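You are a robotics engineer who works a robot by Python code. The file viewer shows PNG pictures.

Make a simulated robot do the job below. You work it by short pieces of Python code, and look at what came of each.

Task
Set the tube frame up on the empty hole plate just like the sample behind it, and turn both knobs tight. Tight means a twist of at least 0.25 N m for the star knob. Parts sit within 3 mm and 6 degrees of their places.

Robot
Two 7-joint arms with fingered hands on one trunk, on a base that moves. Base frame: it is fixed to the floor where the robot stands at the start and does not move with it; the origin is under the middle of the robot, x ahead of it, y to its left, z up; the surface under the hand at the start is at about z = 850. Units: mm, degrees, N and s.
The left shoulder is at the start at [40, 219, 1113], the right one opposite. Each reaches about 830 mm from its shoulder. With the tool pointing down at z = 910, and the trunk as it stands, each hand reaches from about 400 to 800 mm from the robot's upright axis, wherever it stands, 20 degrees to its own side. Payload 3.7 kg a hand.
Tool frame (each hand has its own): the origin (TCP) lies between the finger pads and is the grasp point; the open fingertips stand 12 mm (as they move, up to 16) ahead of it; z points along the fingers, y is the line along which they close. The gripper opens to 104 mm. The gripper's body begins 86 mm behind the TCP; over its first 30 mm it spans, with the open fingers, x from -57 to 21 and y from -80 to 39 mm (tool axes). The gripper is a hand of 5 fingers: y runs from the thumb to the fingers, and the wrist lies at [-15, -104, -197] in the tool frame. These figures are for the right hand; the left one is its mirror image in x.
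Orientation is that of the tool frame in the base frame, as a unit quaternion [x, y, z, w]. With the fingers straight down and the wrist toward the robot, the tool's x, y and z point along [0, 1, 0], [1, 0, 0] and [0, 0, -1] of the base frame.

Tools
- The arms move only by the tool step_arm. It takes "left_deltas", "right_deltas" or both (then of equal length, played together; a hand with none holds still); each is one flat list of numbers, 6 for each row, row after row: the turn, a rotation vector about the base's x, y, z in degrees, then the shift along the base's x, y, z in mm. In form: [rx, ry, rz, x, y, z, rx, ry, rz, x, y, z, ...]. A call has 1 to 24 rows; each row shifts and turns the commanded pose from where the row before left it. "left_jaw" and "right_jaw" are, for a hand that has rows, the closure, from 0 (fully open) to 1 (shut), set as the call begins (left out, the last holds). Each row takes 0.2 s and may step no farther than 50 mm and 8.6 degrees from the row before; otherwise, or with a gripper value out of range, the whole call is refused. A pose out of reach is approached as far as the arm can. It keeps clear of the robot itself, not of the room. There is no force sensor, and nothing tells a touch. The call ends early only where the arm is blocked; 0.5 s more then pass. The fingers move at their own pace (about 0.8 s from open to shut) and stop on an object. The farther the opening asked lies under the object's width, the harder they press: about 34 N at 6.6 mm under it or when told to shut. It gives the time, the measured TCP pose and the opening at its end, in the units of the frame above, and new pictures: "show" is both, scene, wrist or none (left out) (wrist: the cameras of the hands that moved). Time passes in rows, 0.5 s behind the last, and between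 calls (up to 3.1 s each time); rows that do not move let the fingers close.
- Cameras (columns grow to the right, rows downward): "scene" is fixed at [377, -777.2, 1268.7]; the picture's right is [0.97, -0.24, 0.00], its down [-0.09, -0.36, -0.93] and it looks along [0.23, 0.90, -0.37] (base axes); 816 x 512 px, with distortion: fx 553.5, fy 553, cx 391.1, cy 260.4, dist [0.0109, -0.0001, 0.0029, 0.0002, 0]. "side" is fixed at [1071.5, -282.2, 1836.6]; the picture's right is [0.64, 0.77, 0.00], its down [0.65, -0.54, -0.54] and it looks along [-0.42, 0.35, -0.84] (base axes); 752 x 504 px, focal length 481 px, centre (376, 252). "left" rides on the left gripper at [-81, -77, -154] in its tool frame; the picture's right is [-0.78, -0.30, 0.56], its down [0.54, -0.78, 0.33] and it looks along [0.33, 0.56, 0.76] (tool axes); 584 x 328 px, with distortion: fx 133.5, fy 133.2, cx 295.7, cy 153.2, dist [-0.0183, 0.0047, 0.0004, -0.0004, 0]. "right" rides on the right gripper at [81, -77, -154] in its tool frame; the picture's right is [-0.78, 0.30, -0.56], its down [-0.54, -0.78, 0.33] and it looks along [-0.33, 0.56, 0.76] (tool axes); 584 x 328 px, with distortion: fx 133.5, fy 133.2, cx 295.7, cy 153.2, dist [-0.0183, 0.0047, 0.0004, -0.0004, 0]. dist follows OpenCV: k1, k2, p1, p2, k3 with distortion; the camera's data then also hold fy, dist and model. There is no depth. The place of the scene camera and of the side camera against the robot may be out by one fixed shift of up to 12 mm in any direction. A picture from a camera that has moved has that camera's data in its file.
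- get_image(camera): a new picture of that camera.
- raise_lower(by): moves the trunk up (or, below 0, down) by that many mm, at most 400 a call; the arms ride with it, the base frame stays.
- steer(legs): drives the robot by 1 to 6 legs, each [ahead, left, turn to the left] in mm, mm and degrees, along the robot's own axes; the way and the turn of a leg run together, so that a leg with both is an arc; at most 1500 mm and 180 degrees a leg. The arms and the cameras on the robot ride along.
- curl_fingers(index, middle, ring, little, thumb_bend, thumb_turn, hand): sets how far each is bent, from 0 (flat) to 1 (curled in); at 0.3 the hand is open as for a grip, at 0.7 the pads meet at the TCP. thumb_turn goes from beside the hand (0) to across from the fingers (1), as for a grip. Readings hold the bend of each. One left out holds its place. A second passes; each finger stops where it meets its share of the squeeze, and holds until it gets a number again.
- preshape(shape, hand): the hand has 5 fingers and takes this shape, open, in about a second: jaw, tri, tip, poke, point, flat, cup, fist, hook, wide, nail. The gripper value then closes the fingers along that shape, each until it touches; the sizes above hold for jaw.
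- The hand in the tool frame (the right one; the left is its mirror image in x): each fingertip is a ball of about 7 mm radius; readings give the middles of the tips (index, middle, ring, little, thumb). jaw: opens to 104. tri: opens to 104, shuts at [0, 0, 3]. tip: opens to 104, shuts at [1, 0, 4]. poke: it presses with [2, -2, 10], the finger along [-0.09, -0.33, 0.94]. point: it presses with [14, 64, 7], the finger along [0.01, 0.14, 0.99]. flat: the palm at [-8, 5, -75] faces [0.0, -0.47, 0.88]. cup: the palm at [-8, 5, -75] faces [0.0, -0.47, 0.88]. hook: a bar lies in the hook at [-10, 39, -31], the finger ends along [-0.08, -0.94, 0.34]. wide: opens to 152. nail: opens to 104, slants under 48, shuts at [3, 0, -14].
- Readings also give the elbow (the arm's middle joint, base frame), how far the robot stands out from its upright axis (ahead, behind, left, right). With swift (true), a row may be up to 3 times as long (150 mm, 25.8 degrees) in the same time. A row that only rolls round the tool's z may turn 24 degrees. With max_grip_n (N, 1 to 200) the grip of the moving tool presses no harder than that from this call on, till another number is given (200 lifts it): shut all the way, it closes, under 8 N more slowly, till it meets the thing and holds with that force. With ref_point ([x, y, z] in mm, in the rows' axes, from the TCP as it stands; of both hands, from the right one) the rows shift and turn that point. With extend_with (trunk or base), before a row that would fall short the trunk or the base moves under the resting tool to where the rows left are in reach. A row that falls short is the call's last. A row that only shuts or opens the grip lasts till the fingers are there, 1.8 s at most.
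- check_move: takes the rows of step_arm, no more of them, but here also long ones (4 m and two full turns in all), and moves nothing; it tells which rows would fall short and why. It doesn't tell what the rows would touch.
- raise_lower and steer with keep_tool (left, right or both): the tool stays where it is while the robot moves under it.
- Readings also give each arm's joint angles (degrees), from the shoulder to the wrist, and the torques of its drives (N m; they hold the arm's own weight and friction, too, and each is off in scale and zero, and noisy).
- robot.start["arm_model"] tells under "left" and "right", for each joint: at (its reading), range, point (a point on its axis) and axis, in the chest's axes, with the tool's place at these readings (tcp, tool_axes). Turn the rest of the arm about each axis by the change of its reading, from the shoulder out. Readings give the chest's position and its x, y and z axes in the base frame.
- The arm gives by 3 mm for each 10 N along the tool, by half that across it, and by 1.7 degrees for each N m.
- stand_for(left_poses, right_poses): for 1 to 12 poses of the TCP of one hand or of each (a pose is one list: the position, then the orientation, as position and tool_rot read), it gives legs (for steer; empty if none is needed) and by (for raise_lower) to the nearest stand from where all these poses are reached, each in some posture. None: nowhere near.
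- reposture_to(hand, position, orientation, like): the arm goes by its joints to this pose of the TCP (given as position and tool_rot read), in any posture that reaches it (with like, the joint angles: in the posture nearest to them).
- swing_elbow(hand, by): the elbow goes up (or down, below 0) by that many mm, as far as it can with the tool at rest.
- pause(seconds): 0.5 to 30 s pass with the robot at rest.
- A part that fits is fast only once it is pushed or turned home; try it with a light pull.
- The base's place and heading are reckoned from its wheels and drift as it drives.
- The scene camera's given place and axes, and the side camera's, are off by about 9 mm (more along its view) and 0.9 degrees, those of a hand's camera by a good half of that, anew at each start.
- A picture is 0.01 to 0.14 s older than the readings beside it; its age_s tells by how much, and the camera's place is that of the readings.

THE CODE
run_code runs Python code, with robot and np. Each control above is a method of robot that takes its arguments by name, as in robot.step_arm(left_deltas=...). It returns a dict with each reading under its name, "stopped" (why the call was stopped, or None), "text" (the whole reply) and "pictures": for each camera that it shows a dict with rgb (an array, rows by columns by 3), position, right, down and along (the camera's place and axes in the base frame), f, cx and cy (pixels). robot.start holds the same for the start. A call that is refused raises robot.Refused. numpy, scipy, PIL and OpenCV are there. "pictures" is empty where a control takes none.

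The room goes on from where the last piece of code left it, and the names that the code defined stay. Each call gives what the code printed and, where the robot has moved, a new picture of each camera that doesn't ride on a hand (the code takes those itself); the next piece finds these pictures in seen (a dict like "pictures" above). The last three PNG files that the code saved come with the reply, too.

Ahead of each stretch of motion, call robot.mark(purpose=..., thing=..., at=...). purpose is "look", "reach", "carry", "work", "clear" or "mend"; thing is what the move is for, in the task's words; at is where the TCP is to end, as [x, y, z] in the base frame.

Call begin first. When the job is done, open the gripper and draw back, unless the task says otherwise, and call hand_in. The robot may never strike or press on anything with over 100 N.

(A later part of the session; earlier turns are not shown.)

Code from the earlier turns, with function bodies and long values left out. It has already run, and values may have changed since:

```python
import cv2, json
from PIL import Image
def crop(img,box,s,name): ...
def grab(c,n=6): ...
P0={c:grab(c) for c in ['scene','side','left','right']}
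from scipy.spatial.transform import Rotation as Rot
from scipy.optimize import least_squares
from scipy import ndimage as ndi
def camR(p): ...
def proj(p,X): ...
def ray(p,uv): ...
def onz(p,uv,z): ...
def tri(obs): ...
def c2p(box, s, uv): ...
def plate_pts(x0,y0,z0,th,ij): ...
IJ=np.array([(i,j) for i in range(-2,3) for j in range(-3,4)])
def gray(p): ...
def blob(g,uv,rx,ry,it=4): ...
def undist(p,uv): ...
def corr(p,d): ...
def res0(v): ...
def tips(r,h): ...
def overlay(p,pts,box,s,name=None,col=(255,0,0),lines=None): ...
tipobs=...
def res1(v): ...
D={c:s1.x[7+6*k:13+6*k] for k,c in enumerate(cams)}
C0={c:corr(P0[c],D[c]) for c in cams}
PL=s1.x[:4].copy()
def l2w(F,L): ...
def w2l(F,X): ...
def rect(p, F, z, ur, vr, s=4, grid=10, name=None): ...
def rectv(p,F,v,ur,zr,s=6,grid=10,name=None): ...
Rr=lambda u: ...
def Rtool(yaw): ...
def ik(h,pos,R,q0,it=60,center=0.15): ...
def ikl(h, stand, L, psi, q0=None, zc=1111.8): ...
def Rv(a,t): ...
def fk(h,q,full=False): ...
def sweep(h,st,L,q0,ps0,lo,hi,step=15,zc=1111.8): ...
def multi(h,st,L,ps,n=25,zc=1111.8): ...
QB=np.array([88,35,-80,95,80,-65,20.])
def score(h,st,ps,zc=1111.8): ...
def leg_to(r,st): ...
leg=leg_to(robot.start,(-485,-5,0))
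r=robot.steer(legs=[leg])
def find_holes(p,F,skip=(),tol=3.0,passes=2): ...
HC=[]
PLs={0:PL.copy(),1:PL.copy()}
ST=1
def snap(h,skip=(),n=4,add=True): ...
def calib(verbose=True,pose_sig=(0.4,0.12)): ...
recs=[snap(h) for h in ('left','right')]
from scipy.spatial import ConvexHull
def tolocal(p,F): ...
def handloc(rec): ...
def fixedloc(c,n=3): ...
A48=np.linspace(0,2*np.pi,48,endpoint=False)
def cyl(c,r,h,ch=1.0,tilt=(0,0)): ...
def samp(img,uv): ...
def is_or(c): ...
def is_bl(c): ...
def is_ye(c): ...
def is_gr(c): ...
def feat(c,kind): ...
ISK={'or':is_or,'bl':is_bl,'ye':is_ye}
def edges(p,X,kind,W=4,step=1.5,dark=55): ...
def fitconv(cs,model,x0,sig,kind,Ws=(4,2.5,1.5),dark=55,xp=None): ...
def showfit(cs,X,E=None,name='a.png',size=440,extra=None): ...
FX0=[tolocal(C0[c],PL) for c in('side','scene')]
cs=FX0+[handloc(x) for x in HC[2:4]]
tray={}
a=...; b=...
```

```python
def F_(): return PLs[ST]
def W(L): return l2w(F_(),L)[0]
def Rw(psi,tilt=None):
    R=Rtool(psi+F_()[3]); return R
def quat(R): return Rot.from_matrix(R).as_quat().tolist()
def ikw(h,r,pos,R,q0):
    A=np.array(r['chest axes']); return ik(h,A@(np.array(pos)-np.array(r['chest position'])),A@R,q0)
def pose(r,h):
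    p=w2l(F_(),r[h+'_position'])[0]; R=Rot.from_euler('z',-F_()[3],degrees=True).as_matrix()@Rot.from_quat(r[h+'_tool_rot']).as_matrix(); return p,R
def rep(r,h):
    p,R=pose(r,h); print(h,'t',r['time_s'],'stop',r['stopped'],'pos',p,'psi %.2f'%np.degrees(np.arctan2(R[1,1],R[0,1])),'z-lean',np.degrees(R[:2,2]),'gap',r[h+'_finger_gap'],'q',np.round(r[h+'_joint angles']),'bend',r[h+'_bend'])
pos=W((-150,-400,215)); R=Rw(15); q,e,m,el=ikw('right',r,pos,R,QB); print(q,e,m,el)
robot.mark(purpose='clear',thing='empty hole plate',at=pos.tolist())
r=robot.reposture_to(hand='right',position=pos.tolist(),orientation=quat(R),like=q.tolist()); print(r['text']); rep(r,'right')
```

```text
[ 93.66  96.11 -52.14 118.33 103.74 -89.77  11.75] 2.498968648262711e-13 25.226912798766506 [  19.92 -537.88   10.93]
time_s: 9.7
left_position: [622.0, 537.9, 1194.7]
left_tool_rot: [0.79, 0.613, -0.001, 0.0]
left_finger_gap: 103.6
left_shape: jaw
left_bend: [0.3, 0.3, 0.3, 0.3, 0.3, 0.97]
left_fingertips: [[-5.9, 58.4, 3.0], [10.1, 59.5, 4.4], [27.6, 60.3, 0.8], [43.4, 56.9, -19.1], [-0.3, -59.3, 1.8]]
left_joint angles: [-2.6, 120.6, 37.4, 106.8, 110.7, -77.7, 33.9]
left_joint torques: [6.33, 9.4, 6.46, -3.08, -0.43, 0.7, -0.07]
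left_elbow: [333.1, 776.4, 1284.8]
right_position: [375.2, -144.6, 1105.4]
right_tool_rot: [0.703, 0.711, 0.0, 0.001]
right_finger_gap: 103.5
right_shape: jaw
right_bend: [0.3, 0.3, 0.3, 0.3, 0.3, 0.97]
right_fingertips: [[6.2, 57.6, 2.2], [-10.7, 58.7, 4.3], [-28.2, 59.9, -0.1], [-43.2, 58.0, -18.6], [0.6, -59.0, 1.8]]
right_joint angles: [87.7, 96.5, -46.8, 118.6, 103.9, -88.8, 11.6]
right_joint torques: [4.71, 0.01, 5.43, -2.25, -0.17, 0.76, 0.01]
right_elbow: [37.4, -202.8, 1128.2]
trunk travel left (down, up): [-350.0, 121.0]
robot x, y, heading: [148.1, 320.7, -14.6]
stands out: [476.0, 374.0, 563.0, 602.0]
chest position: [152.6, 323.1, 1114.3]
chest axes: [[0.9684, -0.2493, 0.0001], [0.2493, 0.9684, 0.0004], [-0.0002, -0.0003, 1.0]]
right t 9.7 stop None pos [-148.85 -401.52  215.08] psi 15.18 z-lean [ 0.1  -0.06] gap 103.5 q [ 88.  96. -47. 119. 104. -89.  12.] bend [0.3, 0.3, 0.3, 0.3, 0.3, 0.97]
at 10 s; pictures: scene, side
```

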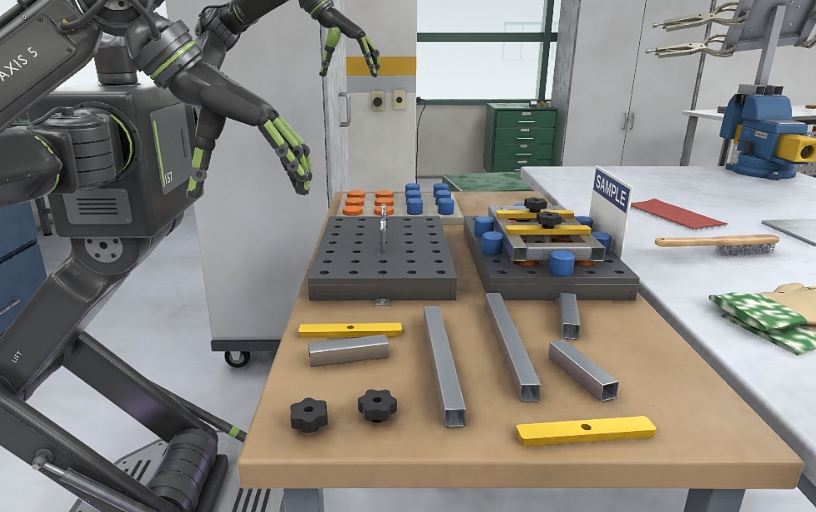

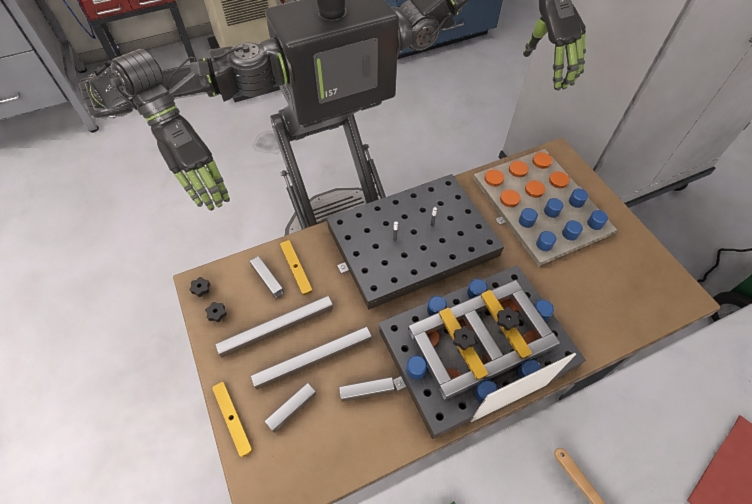

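```python
pos=W((-78.6,278.7,105)); R=Rw(-45); q,e,m,el=ikw('left',r,pos,R,QB); print(q,e,m,el)
robot.mark(purpose='reach',thing='orange rest',at=W((-78.6,278.7,-8)).tolist())
r=robot.preshape(shape='tri',hand='left'); print(r['left_fingertips'],r['left_bend'],r['left_finger_gap'])
r=robot.reposture_to(hand='left',position=pos.tolist(),orientation=quat(R),like=q.tolist()); rep(r,'left'); print(r['left_fingertips'])
rec=snap('left'); calib()
overlay(rec['p'],[o[1] for o in rec['o']],(0,0,584,328),2,'a.png')
sd_=fixedloc('side'); sc_=fixedloc('scene')
TL=w2l(F_(),tips(r,'left'))
def around(p,X,hw,size,pts=None,lines=None):
    c=proj(p,X)[0]; box=(int(c[0])-hw,int(c[1])-hw,int(c[0])+hw,int(c[1])+hw)
    return cv2.resize(overlay(p,[] if pts is None else proj(p,pts),box,size/(2*hw),lines=None if lines is None else [proj(p,l) for l in lines]),(size,size))
Image.fromarray(np.hstack([around(p,(-78,278,140),60,700,TL) for p in (sd_,sc_)])).save('b.png')
```

```text
[ 82.82  80.92 -66.61 118.8  101.36 -68.02  -6.78] 2.662897770823124e-13 25.196923604169328 [107.4  528.     0.87]
[[-7.7, 58.4, 2.8], [8.6, 59.4, 4.1], [25.9, -8.4, -50.6], [35.3, -8.6, -55.2], [-0.3, -59.3, 1.8]] [0.31, 0.3, 0.92, 0.92, 0.3, 0.97] 102.1
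left t 14.2 stop None pos [-79.67 278.71 105.28] psi -44.86 z-lean [-0.16  0.04] gap 102.1 q [ 69.  80. -52. 120.  99. -69.  -6.] bend [0.31, 0.3, 0.95, 0.96, 0.3, 0.97]
[[-7.7, 58.4, 2.8], [8.6, 59.4, 4.1], [25.2, -6.9, -55.4], [36.5, -7.8, -60.9], [-0.1, -59.9, 2.2]]
plate@ 0 [618.1  205.43 890.25 -14.38] [0.75 0.81 0.93 0.16]
plate@ 1 [620.3  205.62 890.33 -14.44] [0.92 0.66 0.93 0.17]
D {'left': array([ 4.07,  3.05, -6.41,  0.14, -0.13, -0.12]), 'right': array([-0.51, -3.86, -2.24,  0.67,  0.4 ,  0.12])} rms 0.38098589960449664
E [[ 0.18  0.04 -0.02  0.01 -0.06  0.02]
 [ 0.54 -0.35  0.33 -0.08 -0.02  0.08]
 [-0.09 -0.06 -0.08  0.02  0.07  0.01]
 [-0.07  0.22 -0.54 -0.01 -0.07 -0.01]]
at 14 s; pictures: scene, side, a.png, b.png
```

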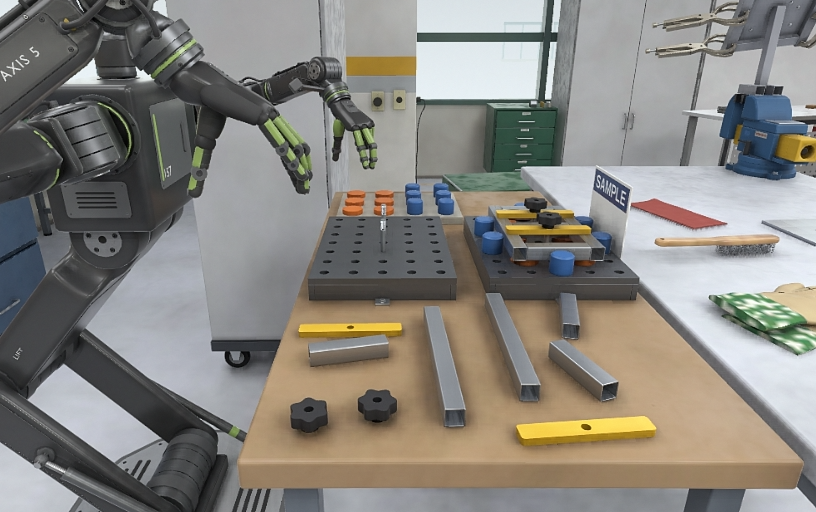

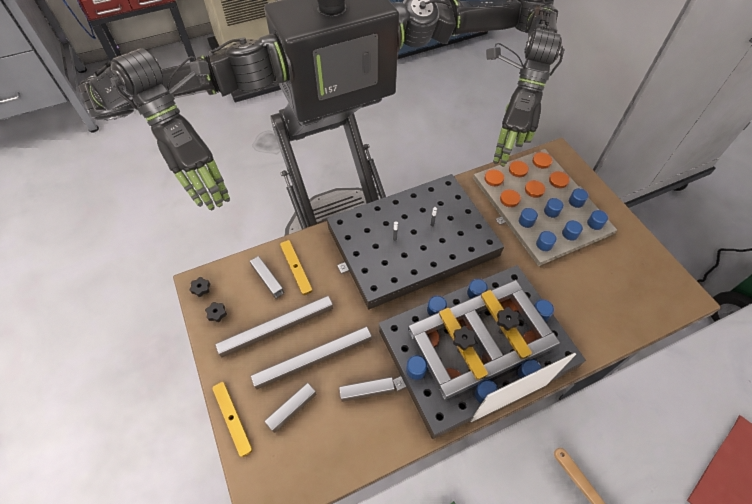

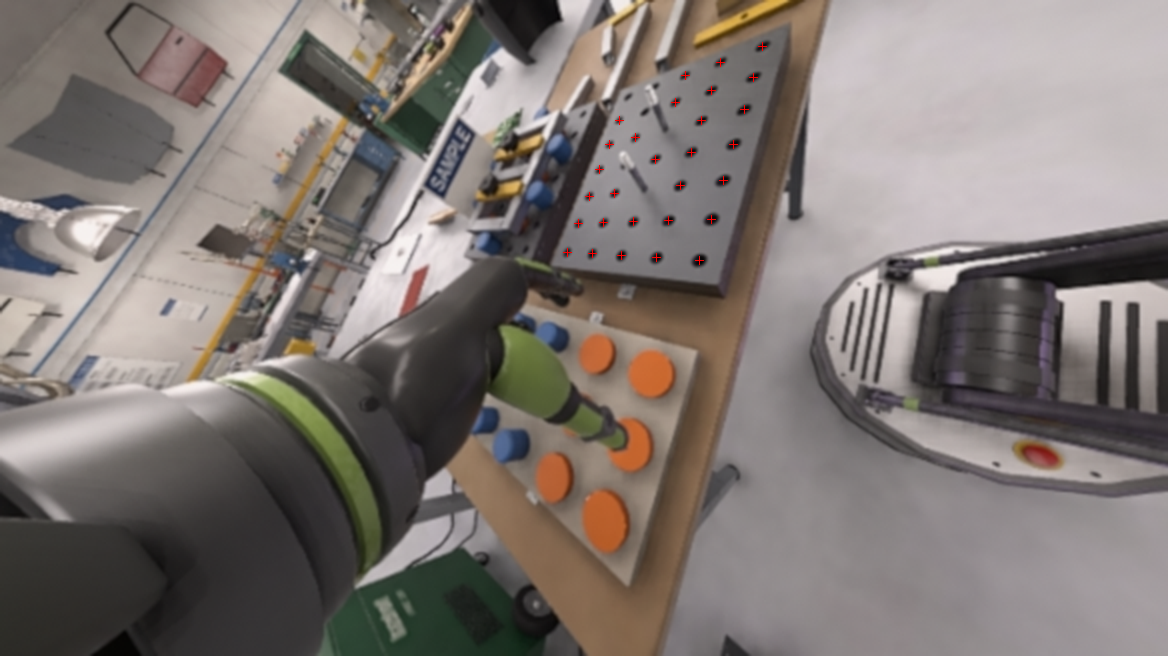

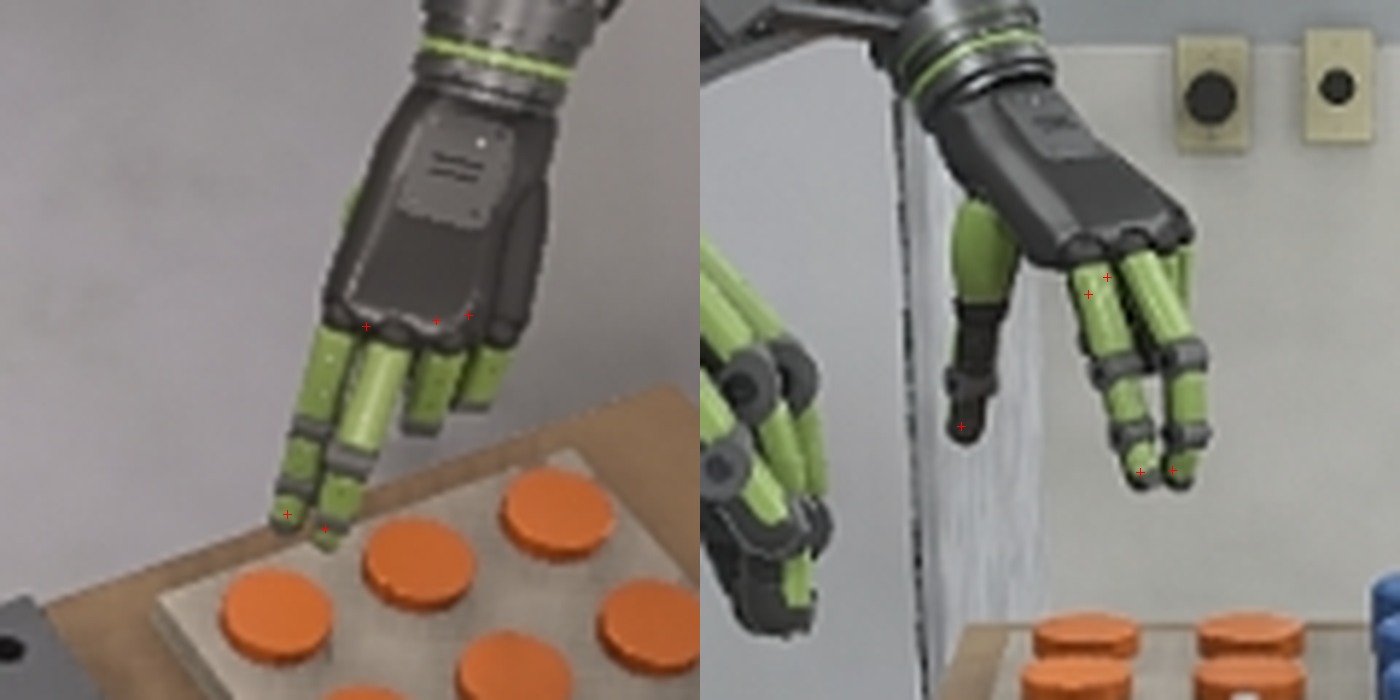

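```python
from scipy.spatial.transform import Slerp
CMD={'left':(W((-78.6,278.7,105)),Rw(-45)),'right':(W((-150,-400,215)),Rw(15))}
def RL(psi,lean=(0,0,0)): # tool orientation in plate axes; lean = extra rotation vector (deg) in plate axes
    return Rot.from_rotvec(np.radians(lean)).as_matrix()@Rtool(psi)
def L2Wpose(L,R): return W(L),Rot.from_euler('z',F_()[3],degrees=True).as_matrix()@R
def cmdloc(h):
    p,R=CMD[h]; return w2l(F_(),p)[0],Rot.from_euler('z',-F_()[3],degrees=True).as_matrix()@R
def plan(h,wps,vmax=45,acc=14,v0=None,vend=8,blend=25,wmax=8.0,slow=None):
    # wps: list of (local pos, local R); returns list of world poses, one per row
    P=[CMD[h][0]];Rs=[CMD[h][1]]
    for L,R in wps:
        p,Rr_=L2Wpose(L,R); P.append(p);Rs.append(Rr_)
    P=np.array(P); n=len(P); rots=Rot.from_matrix(Rs)
    seg=np.linalg.norm(np.diff(P,axis=0),axis=1); ang=np.degrees((rots[1:]*rots[:-1].inv()).magnitude())
    ln=np.maximum(np.maximum(seg,ang*1.0),1e-6); cs=np.r_[0,np.cumsum(ln)]
    s=np.linspace(0,cs[-1],max(int(cs[-1]*2),20)); X=np.stack([np.interp(s,cs,P[:,k]) for k in range(3)],1)
    sr=s.copy()
    for i in range(1,n-1):
        b=min(blend,ln[i-1]*0.5,ln[i]*0.5); m=np.abs(s-cs[i])<b; t=((s[m]-cs[i]+b)/(2*b))[:,None]
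        A=P[i]+(P[i-1]-P[i])*b/ln[i-1];B=P[i]+(P[i+1]-P[i])*b/ln[i]
        X[m]=(1-t)**2*A+2*t*(1-t)*P[i]+t**2*B
    RR=Slerp(cs,rots)(np.clip(s,0,cs[-1]))
    ds=np.linalg.norm(np.diff(X,axis=0),axis=1); da=np.degrees((RR[1:]*RR[:-1].inv()).magnitude())
    dd=np.maximum(ds,da*2.5)+1e-9; S=np.r_[0,np.cumsum(dd)]; Sm=(S[1:]+S[:-1])/2
    v0=acc*0.7 if v0 is None else v0
    v=np.minimum(np.minimum(np.sqrt(v0**2+2*acc*Sm),np.sqrt(vend**2+2*acc*np.maximum(S[-1]-Sm-(slow or 0),0))),vmax)
    dt=np.maximum(dd/v,da/wmax); T=np.r_[0,np.cumsum(dt)]; N=max(int(np.ceil(T[-1])),1)
    tt=np.linspace(0,T[-1],N+1)[1:]; si=np.interp(tt,T,s)
    Xo=np.stack([np.interp(si,s,X[:,k]) for k in range(3)],1); Ro=Slerp(cs,rots)(np.clip(si,0,cs[-1])).as_matrix()
    return list(zip(Xo,Ro))
def torows(start,poses):
    rows=[];p,R=start
    for p2,R2 in poses:
        rows.append(np.r_[np.degrees(Rot.from_matrix(R2@R.T).as_rotvec()),p2-p]); p,R=p2,R2
    return np.array(rows)
def play(h,poses,jaw=None,grip=None,check=True,verbose=True):
    global r
    for k in range(0,len(poses),24):
        ch=poses[k:k+24]; rows=torows(CMD[h],ch).ravel().tolist(); kw={h+'_deltas':rows}
        if check and np.abs(rows).max()>0.01:
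            c=robot.check_move(**kw)
            if 'short' in c['text'] and 'no row' not in c['text'].lower() and 'none' not in c['text'].lower(): print('CHECK:',c['text']); raise RuntimeError('would fall short')
        if jaw is not None: kw[h+'_jaw']=float(jaw)
        if grip is not None: kw['max_grip_n']=grip
        r=robot.step_arm(**kw); CMD[h]=ch[-1]
        if r['stopped']: print(r['text']); raise RuntimeError('stopped')
    if verbose:
        rep(r,h); print('   rows',len(poses),'err',pose(r,h)[0]-cmdloc(h)[0])
    return r
def go(h,wps,jaw=None,grip=None,verbose=True,**kw): return play(h,plan(h,wps,**kw),jaw,grip,verbose=verbose)
def hand(h,jaw,grip=None,n=1,verbose=True): return play(h,[CMD[h]]*n,jaw,grip,verbose=verbose)
def tipl(h): return w2l(F_(),tips(r,h))
ps=plan('left',[((-78.6,278.7,18),RL(-45))]); rows=torows(CMD['left'],ps); print(rows)
c=robot.check_move(left_deltas=rows.ravel().tolist()); print(c)
```

```text
[[  0.     0.    -0.     0.     0.   -16.07]
 [  0.     0.    -0.     0.     0.   -29.15]
 [  0.     0.     0.     0.     0.   -27.46]
 [  0.     0.     0.     0.     0.   -14.33]]
{'stopped': None, 'text': 'every row is in reach\nleft fingertips at the last pose, as now bent (base frame): [[636.0, 442.0, 905.0], [652.0, 450.0, 904.0], [632.0, 515.0, 963.0], [641.0, 521.0, 969.0], [584.0, 548.0, 906.0]]', 'every row is in reach': '', 'left fingertips at the last pose, as now bent (base frame)': [[636.0, 442.0, 905.0], [652.0, 450.0, 904.0], [632.0, 515.0, 963.0], [641.0, 521.0, 969.0], [584.0, 548.0, 906.0]], 'pictures': {}}
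at 14 s; pictures: scene, side
```

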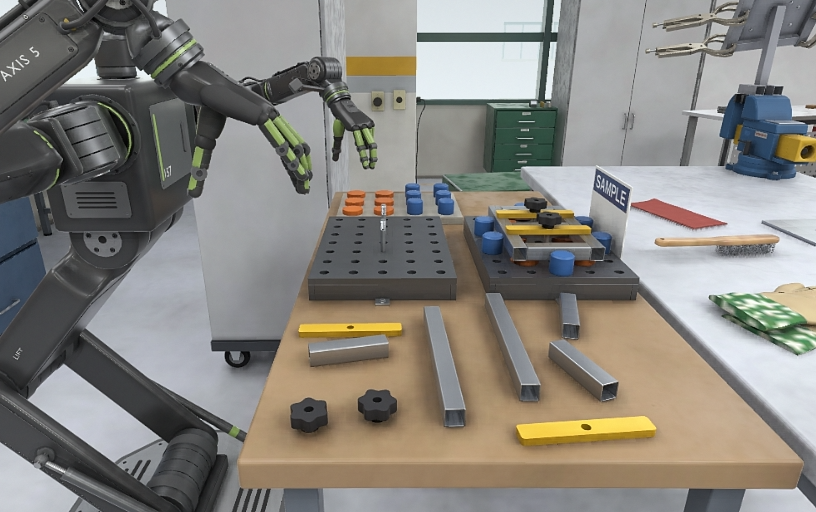

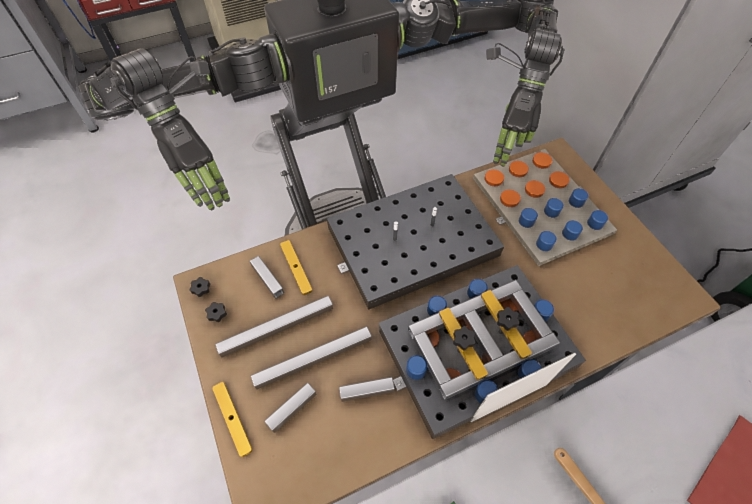

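```python
def play(h,poses,jaw=None,grip=None,check=True,verbose=True):
    global r
    for k in range(0,len(poses),24):
        ch=poses[k:k+24]; rows=torows(CMD[h],ch).ravel().tolist(); kw={h+'_deltas':rows}
        if check and np.abs(rows).max()>0.01:
            c=robot.check_move(**kw)
            if 'every row is in reach' not in c['text']: print('CHECK:',c['text']); raise RuntimeError('would fall short')
        if jaw is not None: kw[h+'_jaw']=float(jaw)
        if grip is not None: kw['max_grip_n']=grip
        r=robot.step_arm(**kw); CMD[h]=ch[-1]
        if r['stopped']: print(r['text']); raise RuntimeError('stopped')
    if verbose:
        rep(r,h); print('   rows',len(poses),'err',pose(r,h)[0]-cmdloc(h)[0])
    return r
play('left',ps,jaw=0.37); print(r['left_fingertips']); print(tipl('left'))
def look(h,X,hw=(45,35,45),name='a.png',size=460,lines=None,skip=(),add=True,pts=True):
    global CS,rec
    rec=snap(h,skip,add=add); CS=[fixedloc('side'),fixedloc('scene'),handloc(rec)]
    T=tipl(h) if pts else None
    im=np.hstack([around(p,X,w,size,T,lines) for p,w in zip(CS,hw)])
    if name: Image.fromarray(im).save(name)
    return im
look('left',(-78.6,278.7,0)); calib()
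```

```text
left t 15.9 stop None pos [-78.35 281.02  16.97] psi -44.96 z-lean [-0.16  0.04] gap 64.7 q [ 58.  82. -58. 121.  92. -56.  -9.] bend [0.45, 0.45, 0.95, 0.96, 0.45, 0.99]
   rows 4 err [ 0.25  2.32 -1.03]
[[-9.1, 39.0, 3.8], [9.7, 40.7, 3.7], [25.2, -6.9, -55.4], [36.4, -8.2, -62.4], [0.5, -40.1, 2.9]]
[[ -57.2   247.03   13.09]
 [ -42.71  259.13   13.16]
 [ -65.28  303.69   72.35]
 [ -58.26  312.53   79.34]
 [-106.38  309.71   14.17]]
plate@ 0 [617.91 205.4  890.21 -14.34] [0.74 0.81 0.94 0.16]
plate@ 1 [620.35 205.36 890.13 -14.39] [0.89 0.63 0.93 0.17]
D {'left': array([ 4.29,  2.77, -6.98,  0.18, -0.1 , -0.11]), 'right': array([-0.4 , -3.61, -2.03,  0.64,  0.42,  0.15])} rms 0.38837771011927164
E [[ 0.73 -0.37  0.48 -0.08  0.    0.08]
 [-0.08 -0.05 -0.04  0.02  0.06  0.02]
 [-0.02  0.11 -0.24  0.02 -0.07  0.  ]
 [-0.15  0.1  -0.51 -0.04 -0.02 -0.01]]
at 16 s; pictures: scene, side, a.png
```

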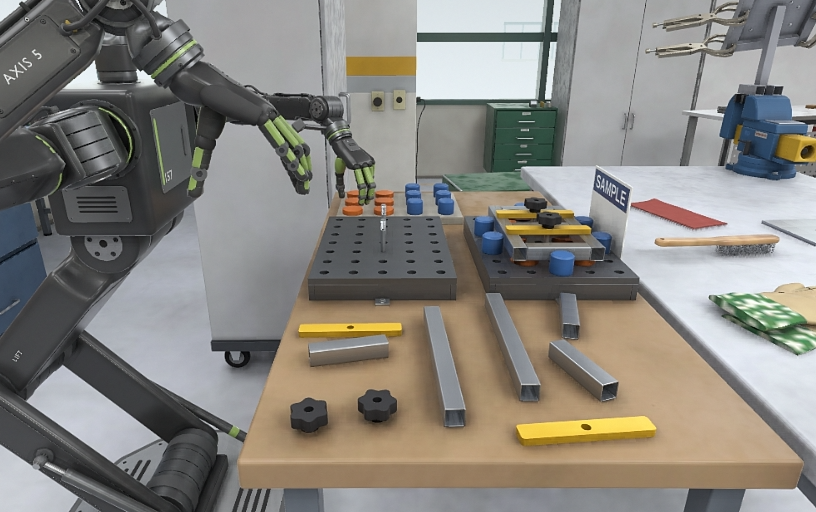

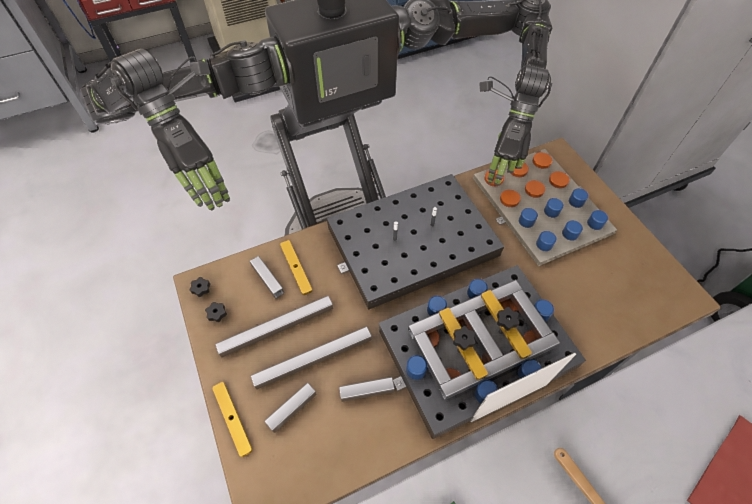

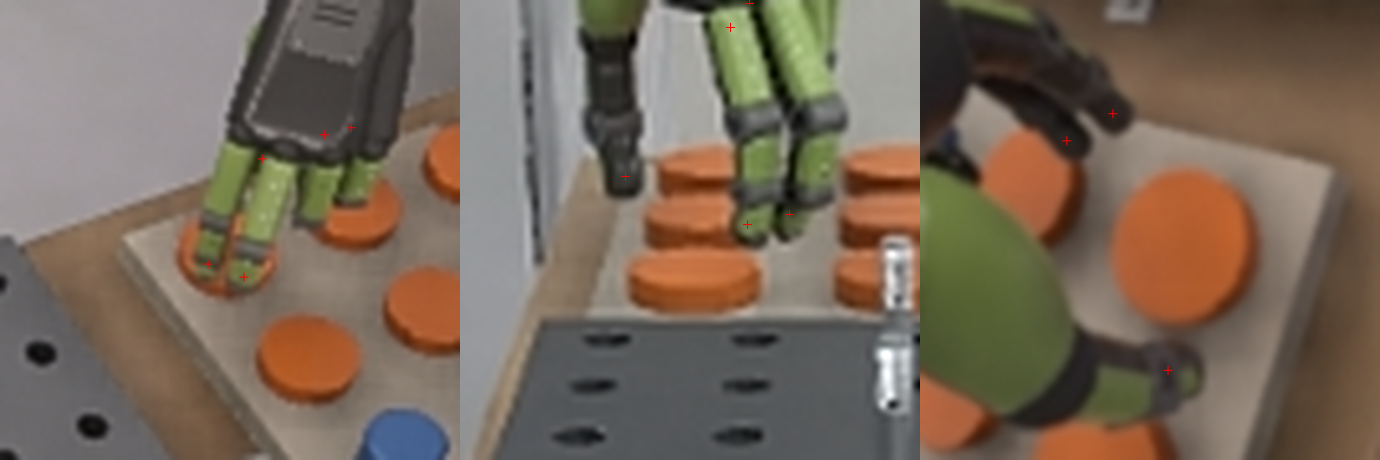

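```python
def err(h): return pose(r,h)[0]-cmdloc(h)[0]
e=err('left')
go('left',[(np.array([-78.6,278.7,-11.2])-e,RL(-45))],vend=5); print(tipl('left'))
```

```text
left t 16.8 stop None pos [-78.82 277.25 -10.23] psi -45.01 z-lean [-0.16  0.04] gap 64.2 q [ 54.  81. -59. 121.  89. -52.  -9.] bend [0.45, 0.45, 0.95, 0.96, 0.45, 0.99]
   rows 3 err [ 0.03  0.87 -0.06]
[[ -57.7   243.24  -14.11]
 [ -43.2   255.33  -14.04]
 [ -65.73  299.9    45.15]
 [ -58.71  308.74   52.14]
 [-106.83  305.97  -13.03]]
at 17 s; pictures: scene, side
```

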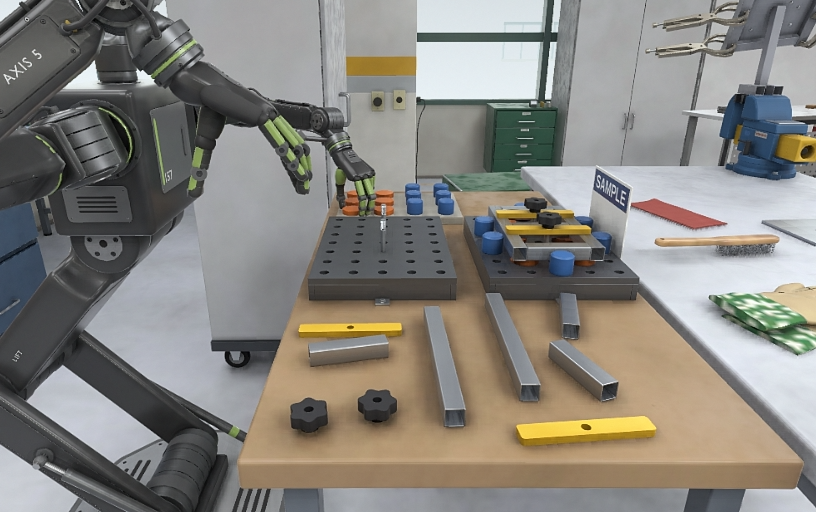

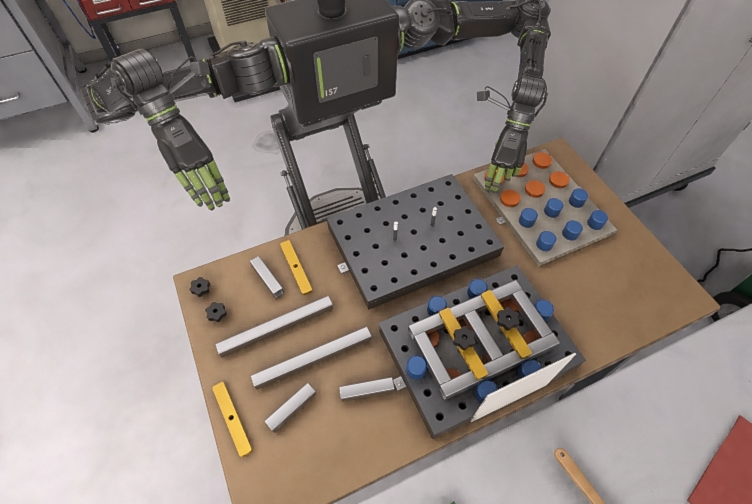

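```python
MOUNT={}
for h in('left','right'):
    Rt=Rot.from_quat(robot.start[h+'_tool_rot']).as_matrix(); p=P0[h]
    MOUNT[h]=(Rt.T@(p['position']-np.array(robot.start[h+'_position'])),camR(p)@Rt); print(h,MOUNT[h])
def tcp_from(p,h):
    Rt=MOUNT[h][1].T@camR(p); Rt=Rt.T
    return p['position']-Rt@MOUNT[h][0],Rt
def now(h):
    p=robot.get_image(camera=h)['pictures'][h]; pos,Rt=tcp_from(p,h)
    return w2l(F_(),pos)[0],Rot.from_euler('z',-F_()[3],degrees=True).as_matrix()@Rt
for x in HC[-2:]: print(w2l(F_(),tcp_from(x['p'],'left')[0]))
for i in range(3): print(now('left')[0], pose(r,'left')[0], cmdloc('left')[0])
look('left',(-78.6,278.7,-10),add=False);
```

```text
left (array([ -82.44,  -76.23, -156.33]), array([[-0.78, -0.3 ,  0.55],
       [ 0.54, -0.78,  0.33],
       [ 0.33,  0.56,  0.76]]))
right (array([  79.6 ,  -76.73, -153.08]), array([[-0.78,  0.29, -0.56],
       [-0.53, -0.78,  0.33],
       [-0.33,  0.56,  0.76]]))
[[-77.87 280.99 104.11]]
[[-78.17 281.5   15.86]]
[-76.87 278.   -12.12] [-78.82 277.25 -10.23] [-78.85 276.38 -10.17]
[-76.87 278.   -12.12] [-78.82 277.25 -10.23] [-78.85 276.38 -10.17]
[-76.87 278.   -12.12] [-78.82 277.25 -10.23] [-78.85 276.38 -10.17]
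at 17 s; pictures: a.png
```

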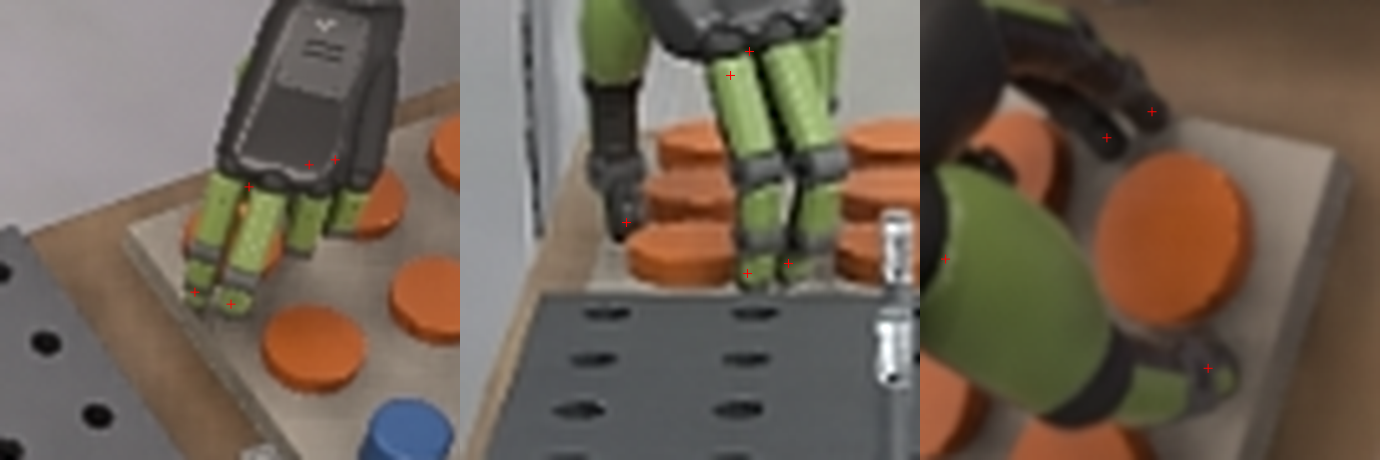

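```python
def pnp(rec,sig=(5,0.1)):
    F=PLs[rec['st']]; d0=D[rec['h']]
    def res(e): return np.r_[(proj(corr(rec['p'],d0+e),plate_pts(*F,[o[0] for o in rec['o']]))-np.array([o[1] for o in rec['o']])).ravel()/0.15,e/np.repeat(sig,3)]
    s=least_squares(res,np.zeros(6),loss='soft_l1',f_scale=2); 
    return tolocal(corr(rec['p'],d0+s.x),F),s.x,np.sqrt(np.diag(np.linalg.inv(s.jac.T@s.jac)))
for x,c in zip([HC[-2],HC[-1],rec],[(-78.6,278.7,105),(-78.6,278.7,18),(-78.85,276.38,-10.17)]):
    q,e,sd=pnp(x); g=tolocal(x['p'],F_())
    print(len(x['o']),'pnp-cmd',q['position']-c,'given-cmd',g['position']-c,'e',e,sd)
```

```text
29 pnp-cmd [-120.28   -0.23  157.67] given-cmd [-111.83   -2.62  155.17] e [-0.07  0.06 -0.61  0.04 -0.07 -0.  ] [0.44 0.34 0.42 0.06 0.06 0.04]
21 pnp-cmd [-120.36    0.29  157.19] given-cmd [-111.91   -2.33  154.07] e [-0.49  0.08 -1.12  0.02 -0.05 -0.04] [0.36 0.26 0.36 0.05 0.06 0.05]
19 pnp-cmd [-119.61    0.16  158.02] given-cmd [-110.55   -3.14  154.14] e [-0.68  0.53 -2.19  0.08 -0.06  0.01] [0.33 0.26 0.34 0.05 0.06 0.05]
at 17 s; pictures: none, as the robot has not moved
```

```python
go('left',[((-78.4,278.7,-12.8),RL(-45))],vend=5)
hand('left',1.0,grip=15); print(r['left_fingertips']); print(tipl('left'))
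look('left',(-78.6,278.7,-10),add=True);
```

```text
left t 17.3 stop None pos [-77.4  279.37 -11.03] psi -45.23 z-lean [ 0.17 -0.3 ] gap 65.1 q [ 54.  82. -60. 120.  89. -51. -10.] bend [0.45, 0.45, 0.95, 0.96, 0.45, 0.99]
   rows 1 err [1.   0.67 1.77]
left t 18.0 stop None pos [-78.34 281.4  -10.73] psi -45.12 z-lean [0.1  0.06] gap 52.7 q [ 54.  82. -59. 120.  89. -52. -10.] bend [0.52, 0.51, 0.95, 0.96, 0.49, 1.0]
   rows 1 err [0.06 2.7  2.07]
[[-9.5, 31.9, 3.9], [8.7, 33.2, 3.8], [25.2, -6.9, -55.4], [36.4, -8.2, -62.4], [0.0, -35.6, 2.9]]
[[ -62.55  252.1   -14.63]
 [ -48.74  264.02  -14.49]
 [ -65.45  304.02   44.72]
 [ -58.44  312.83   51.74]
 [-103.45  306.63  -13.65]]
at 18 s; pictures: scene, side, a.png
```

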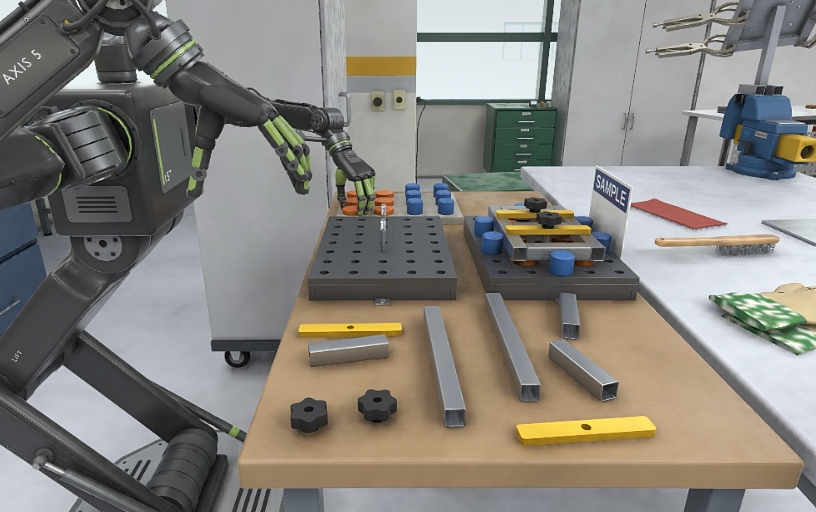

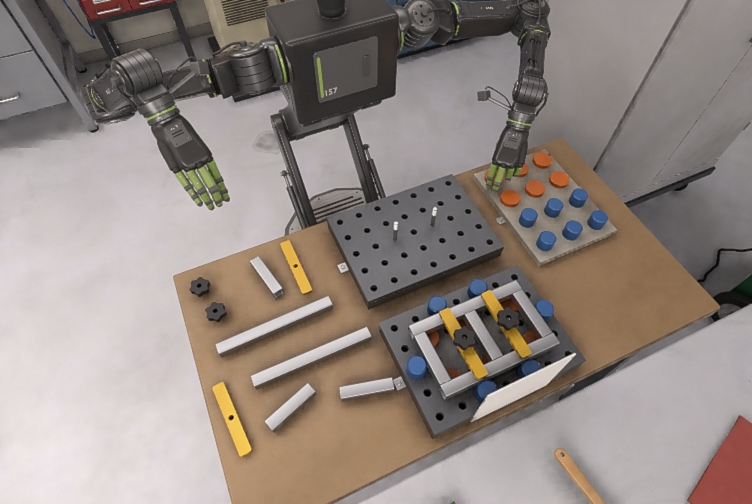

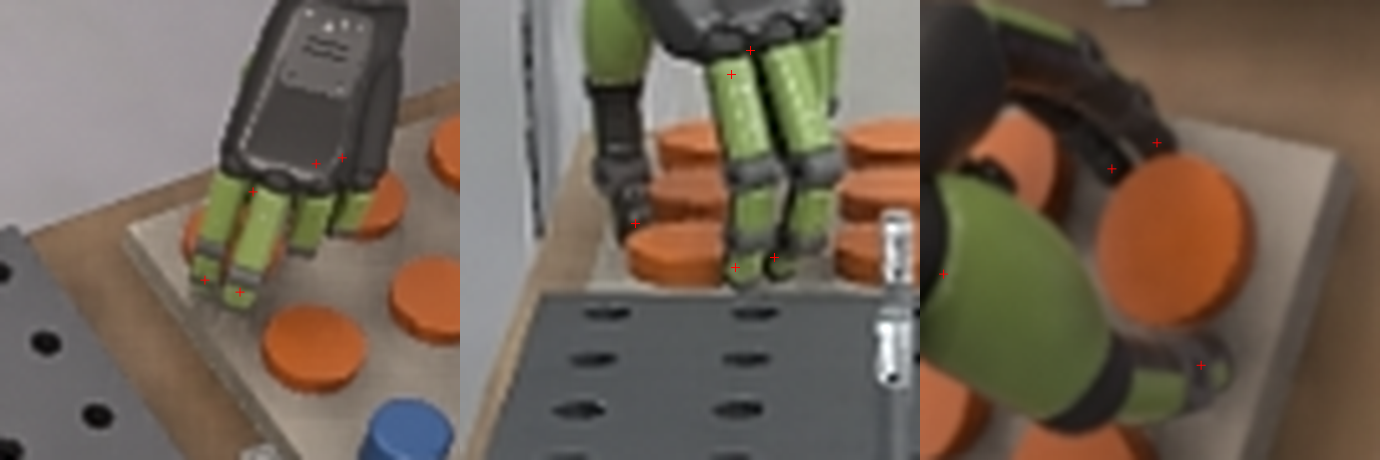

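```python
q,e,sd=pnp(rec); print('pnp-cmd',q['position']-cmdloc('left')[0],sd)
robot.mark(purpose='carry',thing='orange rest',at=W((50,-100,12)).tolist())
go('left',[((-78.4,278.7,45),RL(-45))],v0=5,acc=6,vend=10); print(r['left_fingertips'])
look('left',(-78.6,278.7,35),hw=(35,28,40),add=True);
q,e,sd=pnp(rec); print('pnp-cmd',q['position']-cmdloc('left')[0],sd)
mod_or=lambda x:cyl(x[:3],24.4,11.5,1.0,x[3:5])
x,sd,E=fitconv(CS,mod_or,[-78.5,278.7,35,0,0],[5,5,5,5,5],'or'); print(x,sd,[len(e) for e in E]); showfit(CS,mod_or(x),E,'b.png');
```

```text
pnp-cmd [-120.65    0.22  160.27] [0.33 0.26 0.33 0.05 0.06 0.05]
left t 19.6 stop None pos [-78.99 281.13  45.77] psi -45.12 z-lean [0. 0.] gap 7.4 q [ 60.  82. -54. 121.  95. -61.  -8.] bend [0.67, 0.67, 0.95, 0.96, 0.67, 1.0]
   rows 5 err [-0.59  2.43  0.77]
[[-9.0, 10.7, 4.5], [8.1, 11.2, 3.7], [25.2, -6.9, -55.4], [36.4, -8.2, -62.4], [0.5, -11.9, 3.3]]
pnp-cmd [-121.46    1.61  158.71] [0.38 0.28 0.38 0.05 0.06 0.04]
[-77.46 267.84  55.35 -30.1   -0.49] [ 5.3   1.96  5.95 10.33  4.92] [0, 0, 11]
at 20 s; pictures: scene, side, a.png, b.png
```

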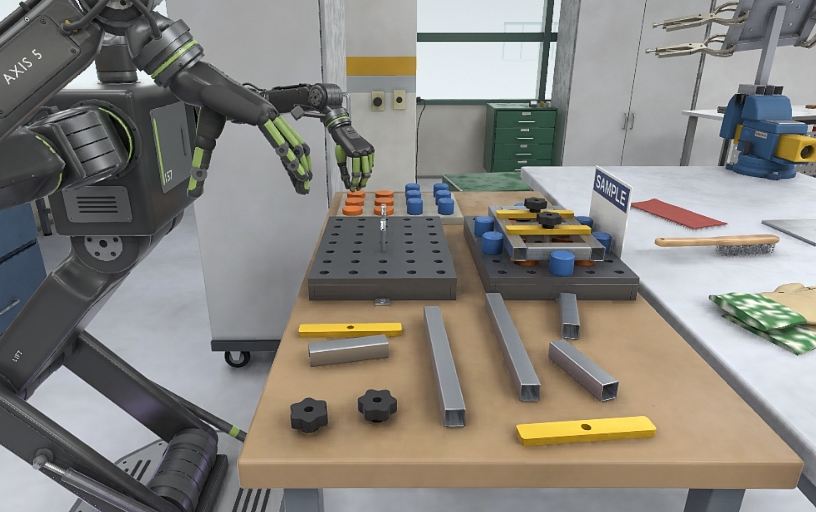

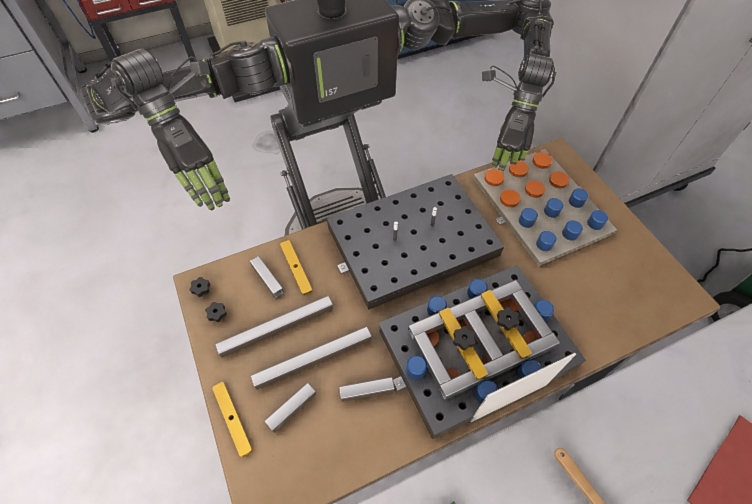

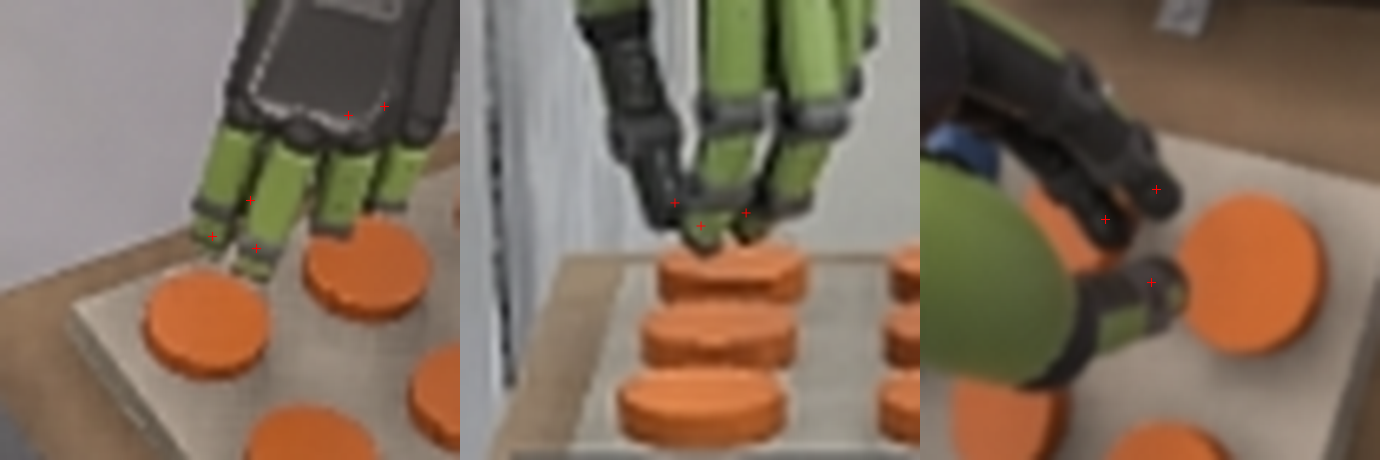

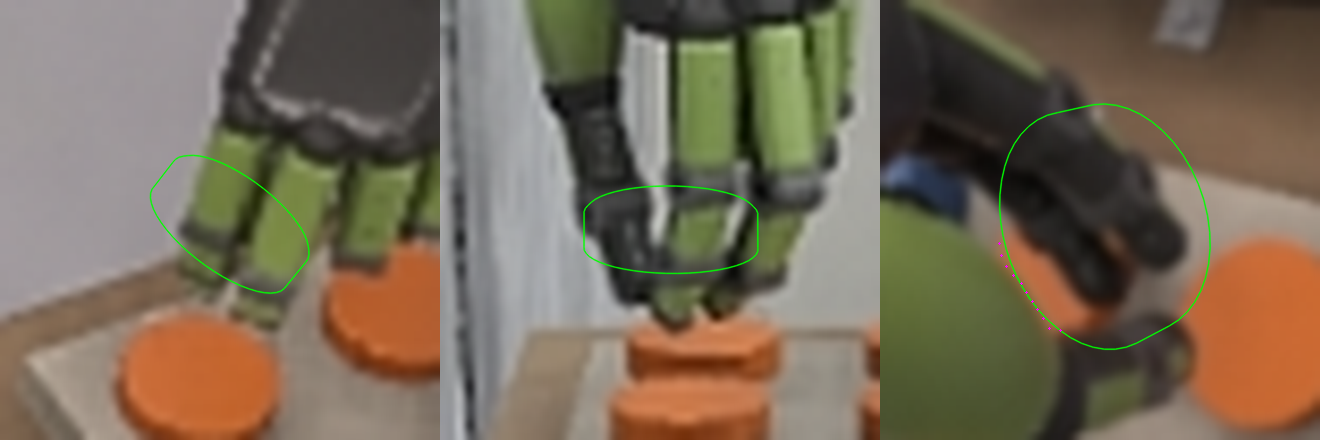

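```python
calib(pose_sig=(0.7,0.15))
def true_tcp(rec):
    q,e,sd=pnp(rec,(1.5,0.15)); h=rec['h']
    # undo the mount correction, then the nominal mount
    Rn=camR(q); Rg=Rot.from_rotvec(np.radians(D[h][3:])).as_matrix().T@Rn; pg=q['position']-Rg.T@D[h][:3]
    Rt=(MOUNT[h][1].T@Rg).T; m=np.array([-81,-77,-154.]) if h=='left' else np.array([81,-77,-154.])
    return pg-Rt@m,Rt
for x in HC[4:]:
    p,R=true_tcp(x); print(p,np.degrees(np.arctan2(R[1,1],R[0,1])),np.degrees(R[:2,2]))
g=HC[-2]; q=handloc(g); p,R=true_tcp(g)
T=p+np.array([[-9.5,31.9,3.9],[8.7,33.2,3.8],[0,-35.6,2.9]])@R.T; print(T, np.linalg.norm(T[:,:2]-[-78.6,278.7],axis=1))
def ball(p,c,rad):
    v=c-p['position'];v/=np.linalg.norm(v);a=np.cross(v,[0,0,1.]);a/=np.linalg.norm(a);b=np.cross(v,a); t=np.linspace(0,2*np.pi,30)
    return c+rad*(np.outer(np.cos(t),a)+np.outer(np.sin(t),b))
ring=lambda c,rad:np.array(c)+np.c_[rad*np.cos(np.r_[A48,0]),rad*np.sin(np.r_[A48,0]),np.zeros(49)]
q2=dict(q); q2['rgb']=(255*(q['rgb']/255.)**0.6).astype(np.uint8)
a=around(q2,(-78.6,278.7,-12),34,700,None,[ball(q,t,7.5) for t in T]+[ring((-78.6,278.7,-11),25),ring((-78.6,278.7,-23),25)])
b=around(q2,(-78.6,278.7,-12),34,700)
Image.fromarray(np.hstack([a,b])).save('a.png')
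```

```text
plate@ 0 [618.05 205.27 889.79 -14.38] [0.83 0.89 1.   0.17]
plate@ 1 [620.8  205.31 889.49 -14.46] [0.98 0.69 0.99 0.18]
D {'left': array([ 3.68,  2.57, -6.67,  0.17, -0.15, -0.15]), 'right': array([-0.65, -3.65, -1.43,  0.66,  0.4 ,  0.11])} rms 0.36275153691587547
E [[ 0.    0.39 -0.07  0.05 -0.06 -0.02]
 [-0.19  0.52 -0.39 -0.   -0.01 -0.05]
 [-0.07 -0.61 -0.55 -0.13 -0.05  0.01]
 [-0.08 -0.23 -0.84  0.01  0.03  0.06]]
[-79.42 279.78 106.82] -44.918042261844484 [0.07 0.2 ]
[-79.66 280.48  19.17] -44.85349884879899 [0.03 0.21]
[-79.28 280.36  -8.33] -44.89327584615614 [0.2  0.19]
[-80.51 281.71  47.68] -44.85061235043899 [0.07 0.18]
[[ -63.37  251.12  -12.27]
 [ -49.61  263.1   -12.09]
 [-104.49  305.49  -11.23]] [31.5  32.93 37.26]
at 20 s; pictures: a.png
```

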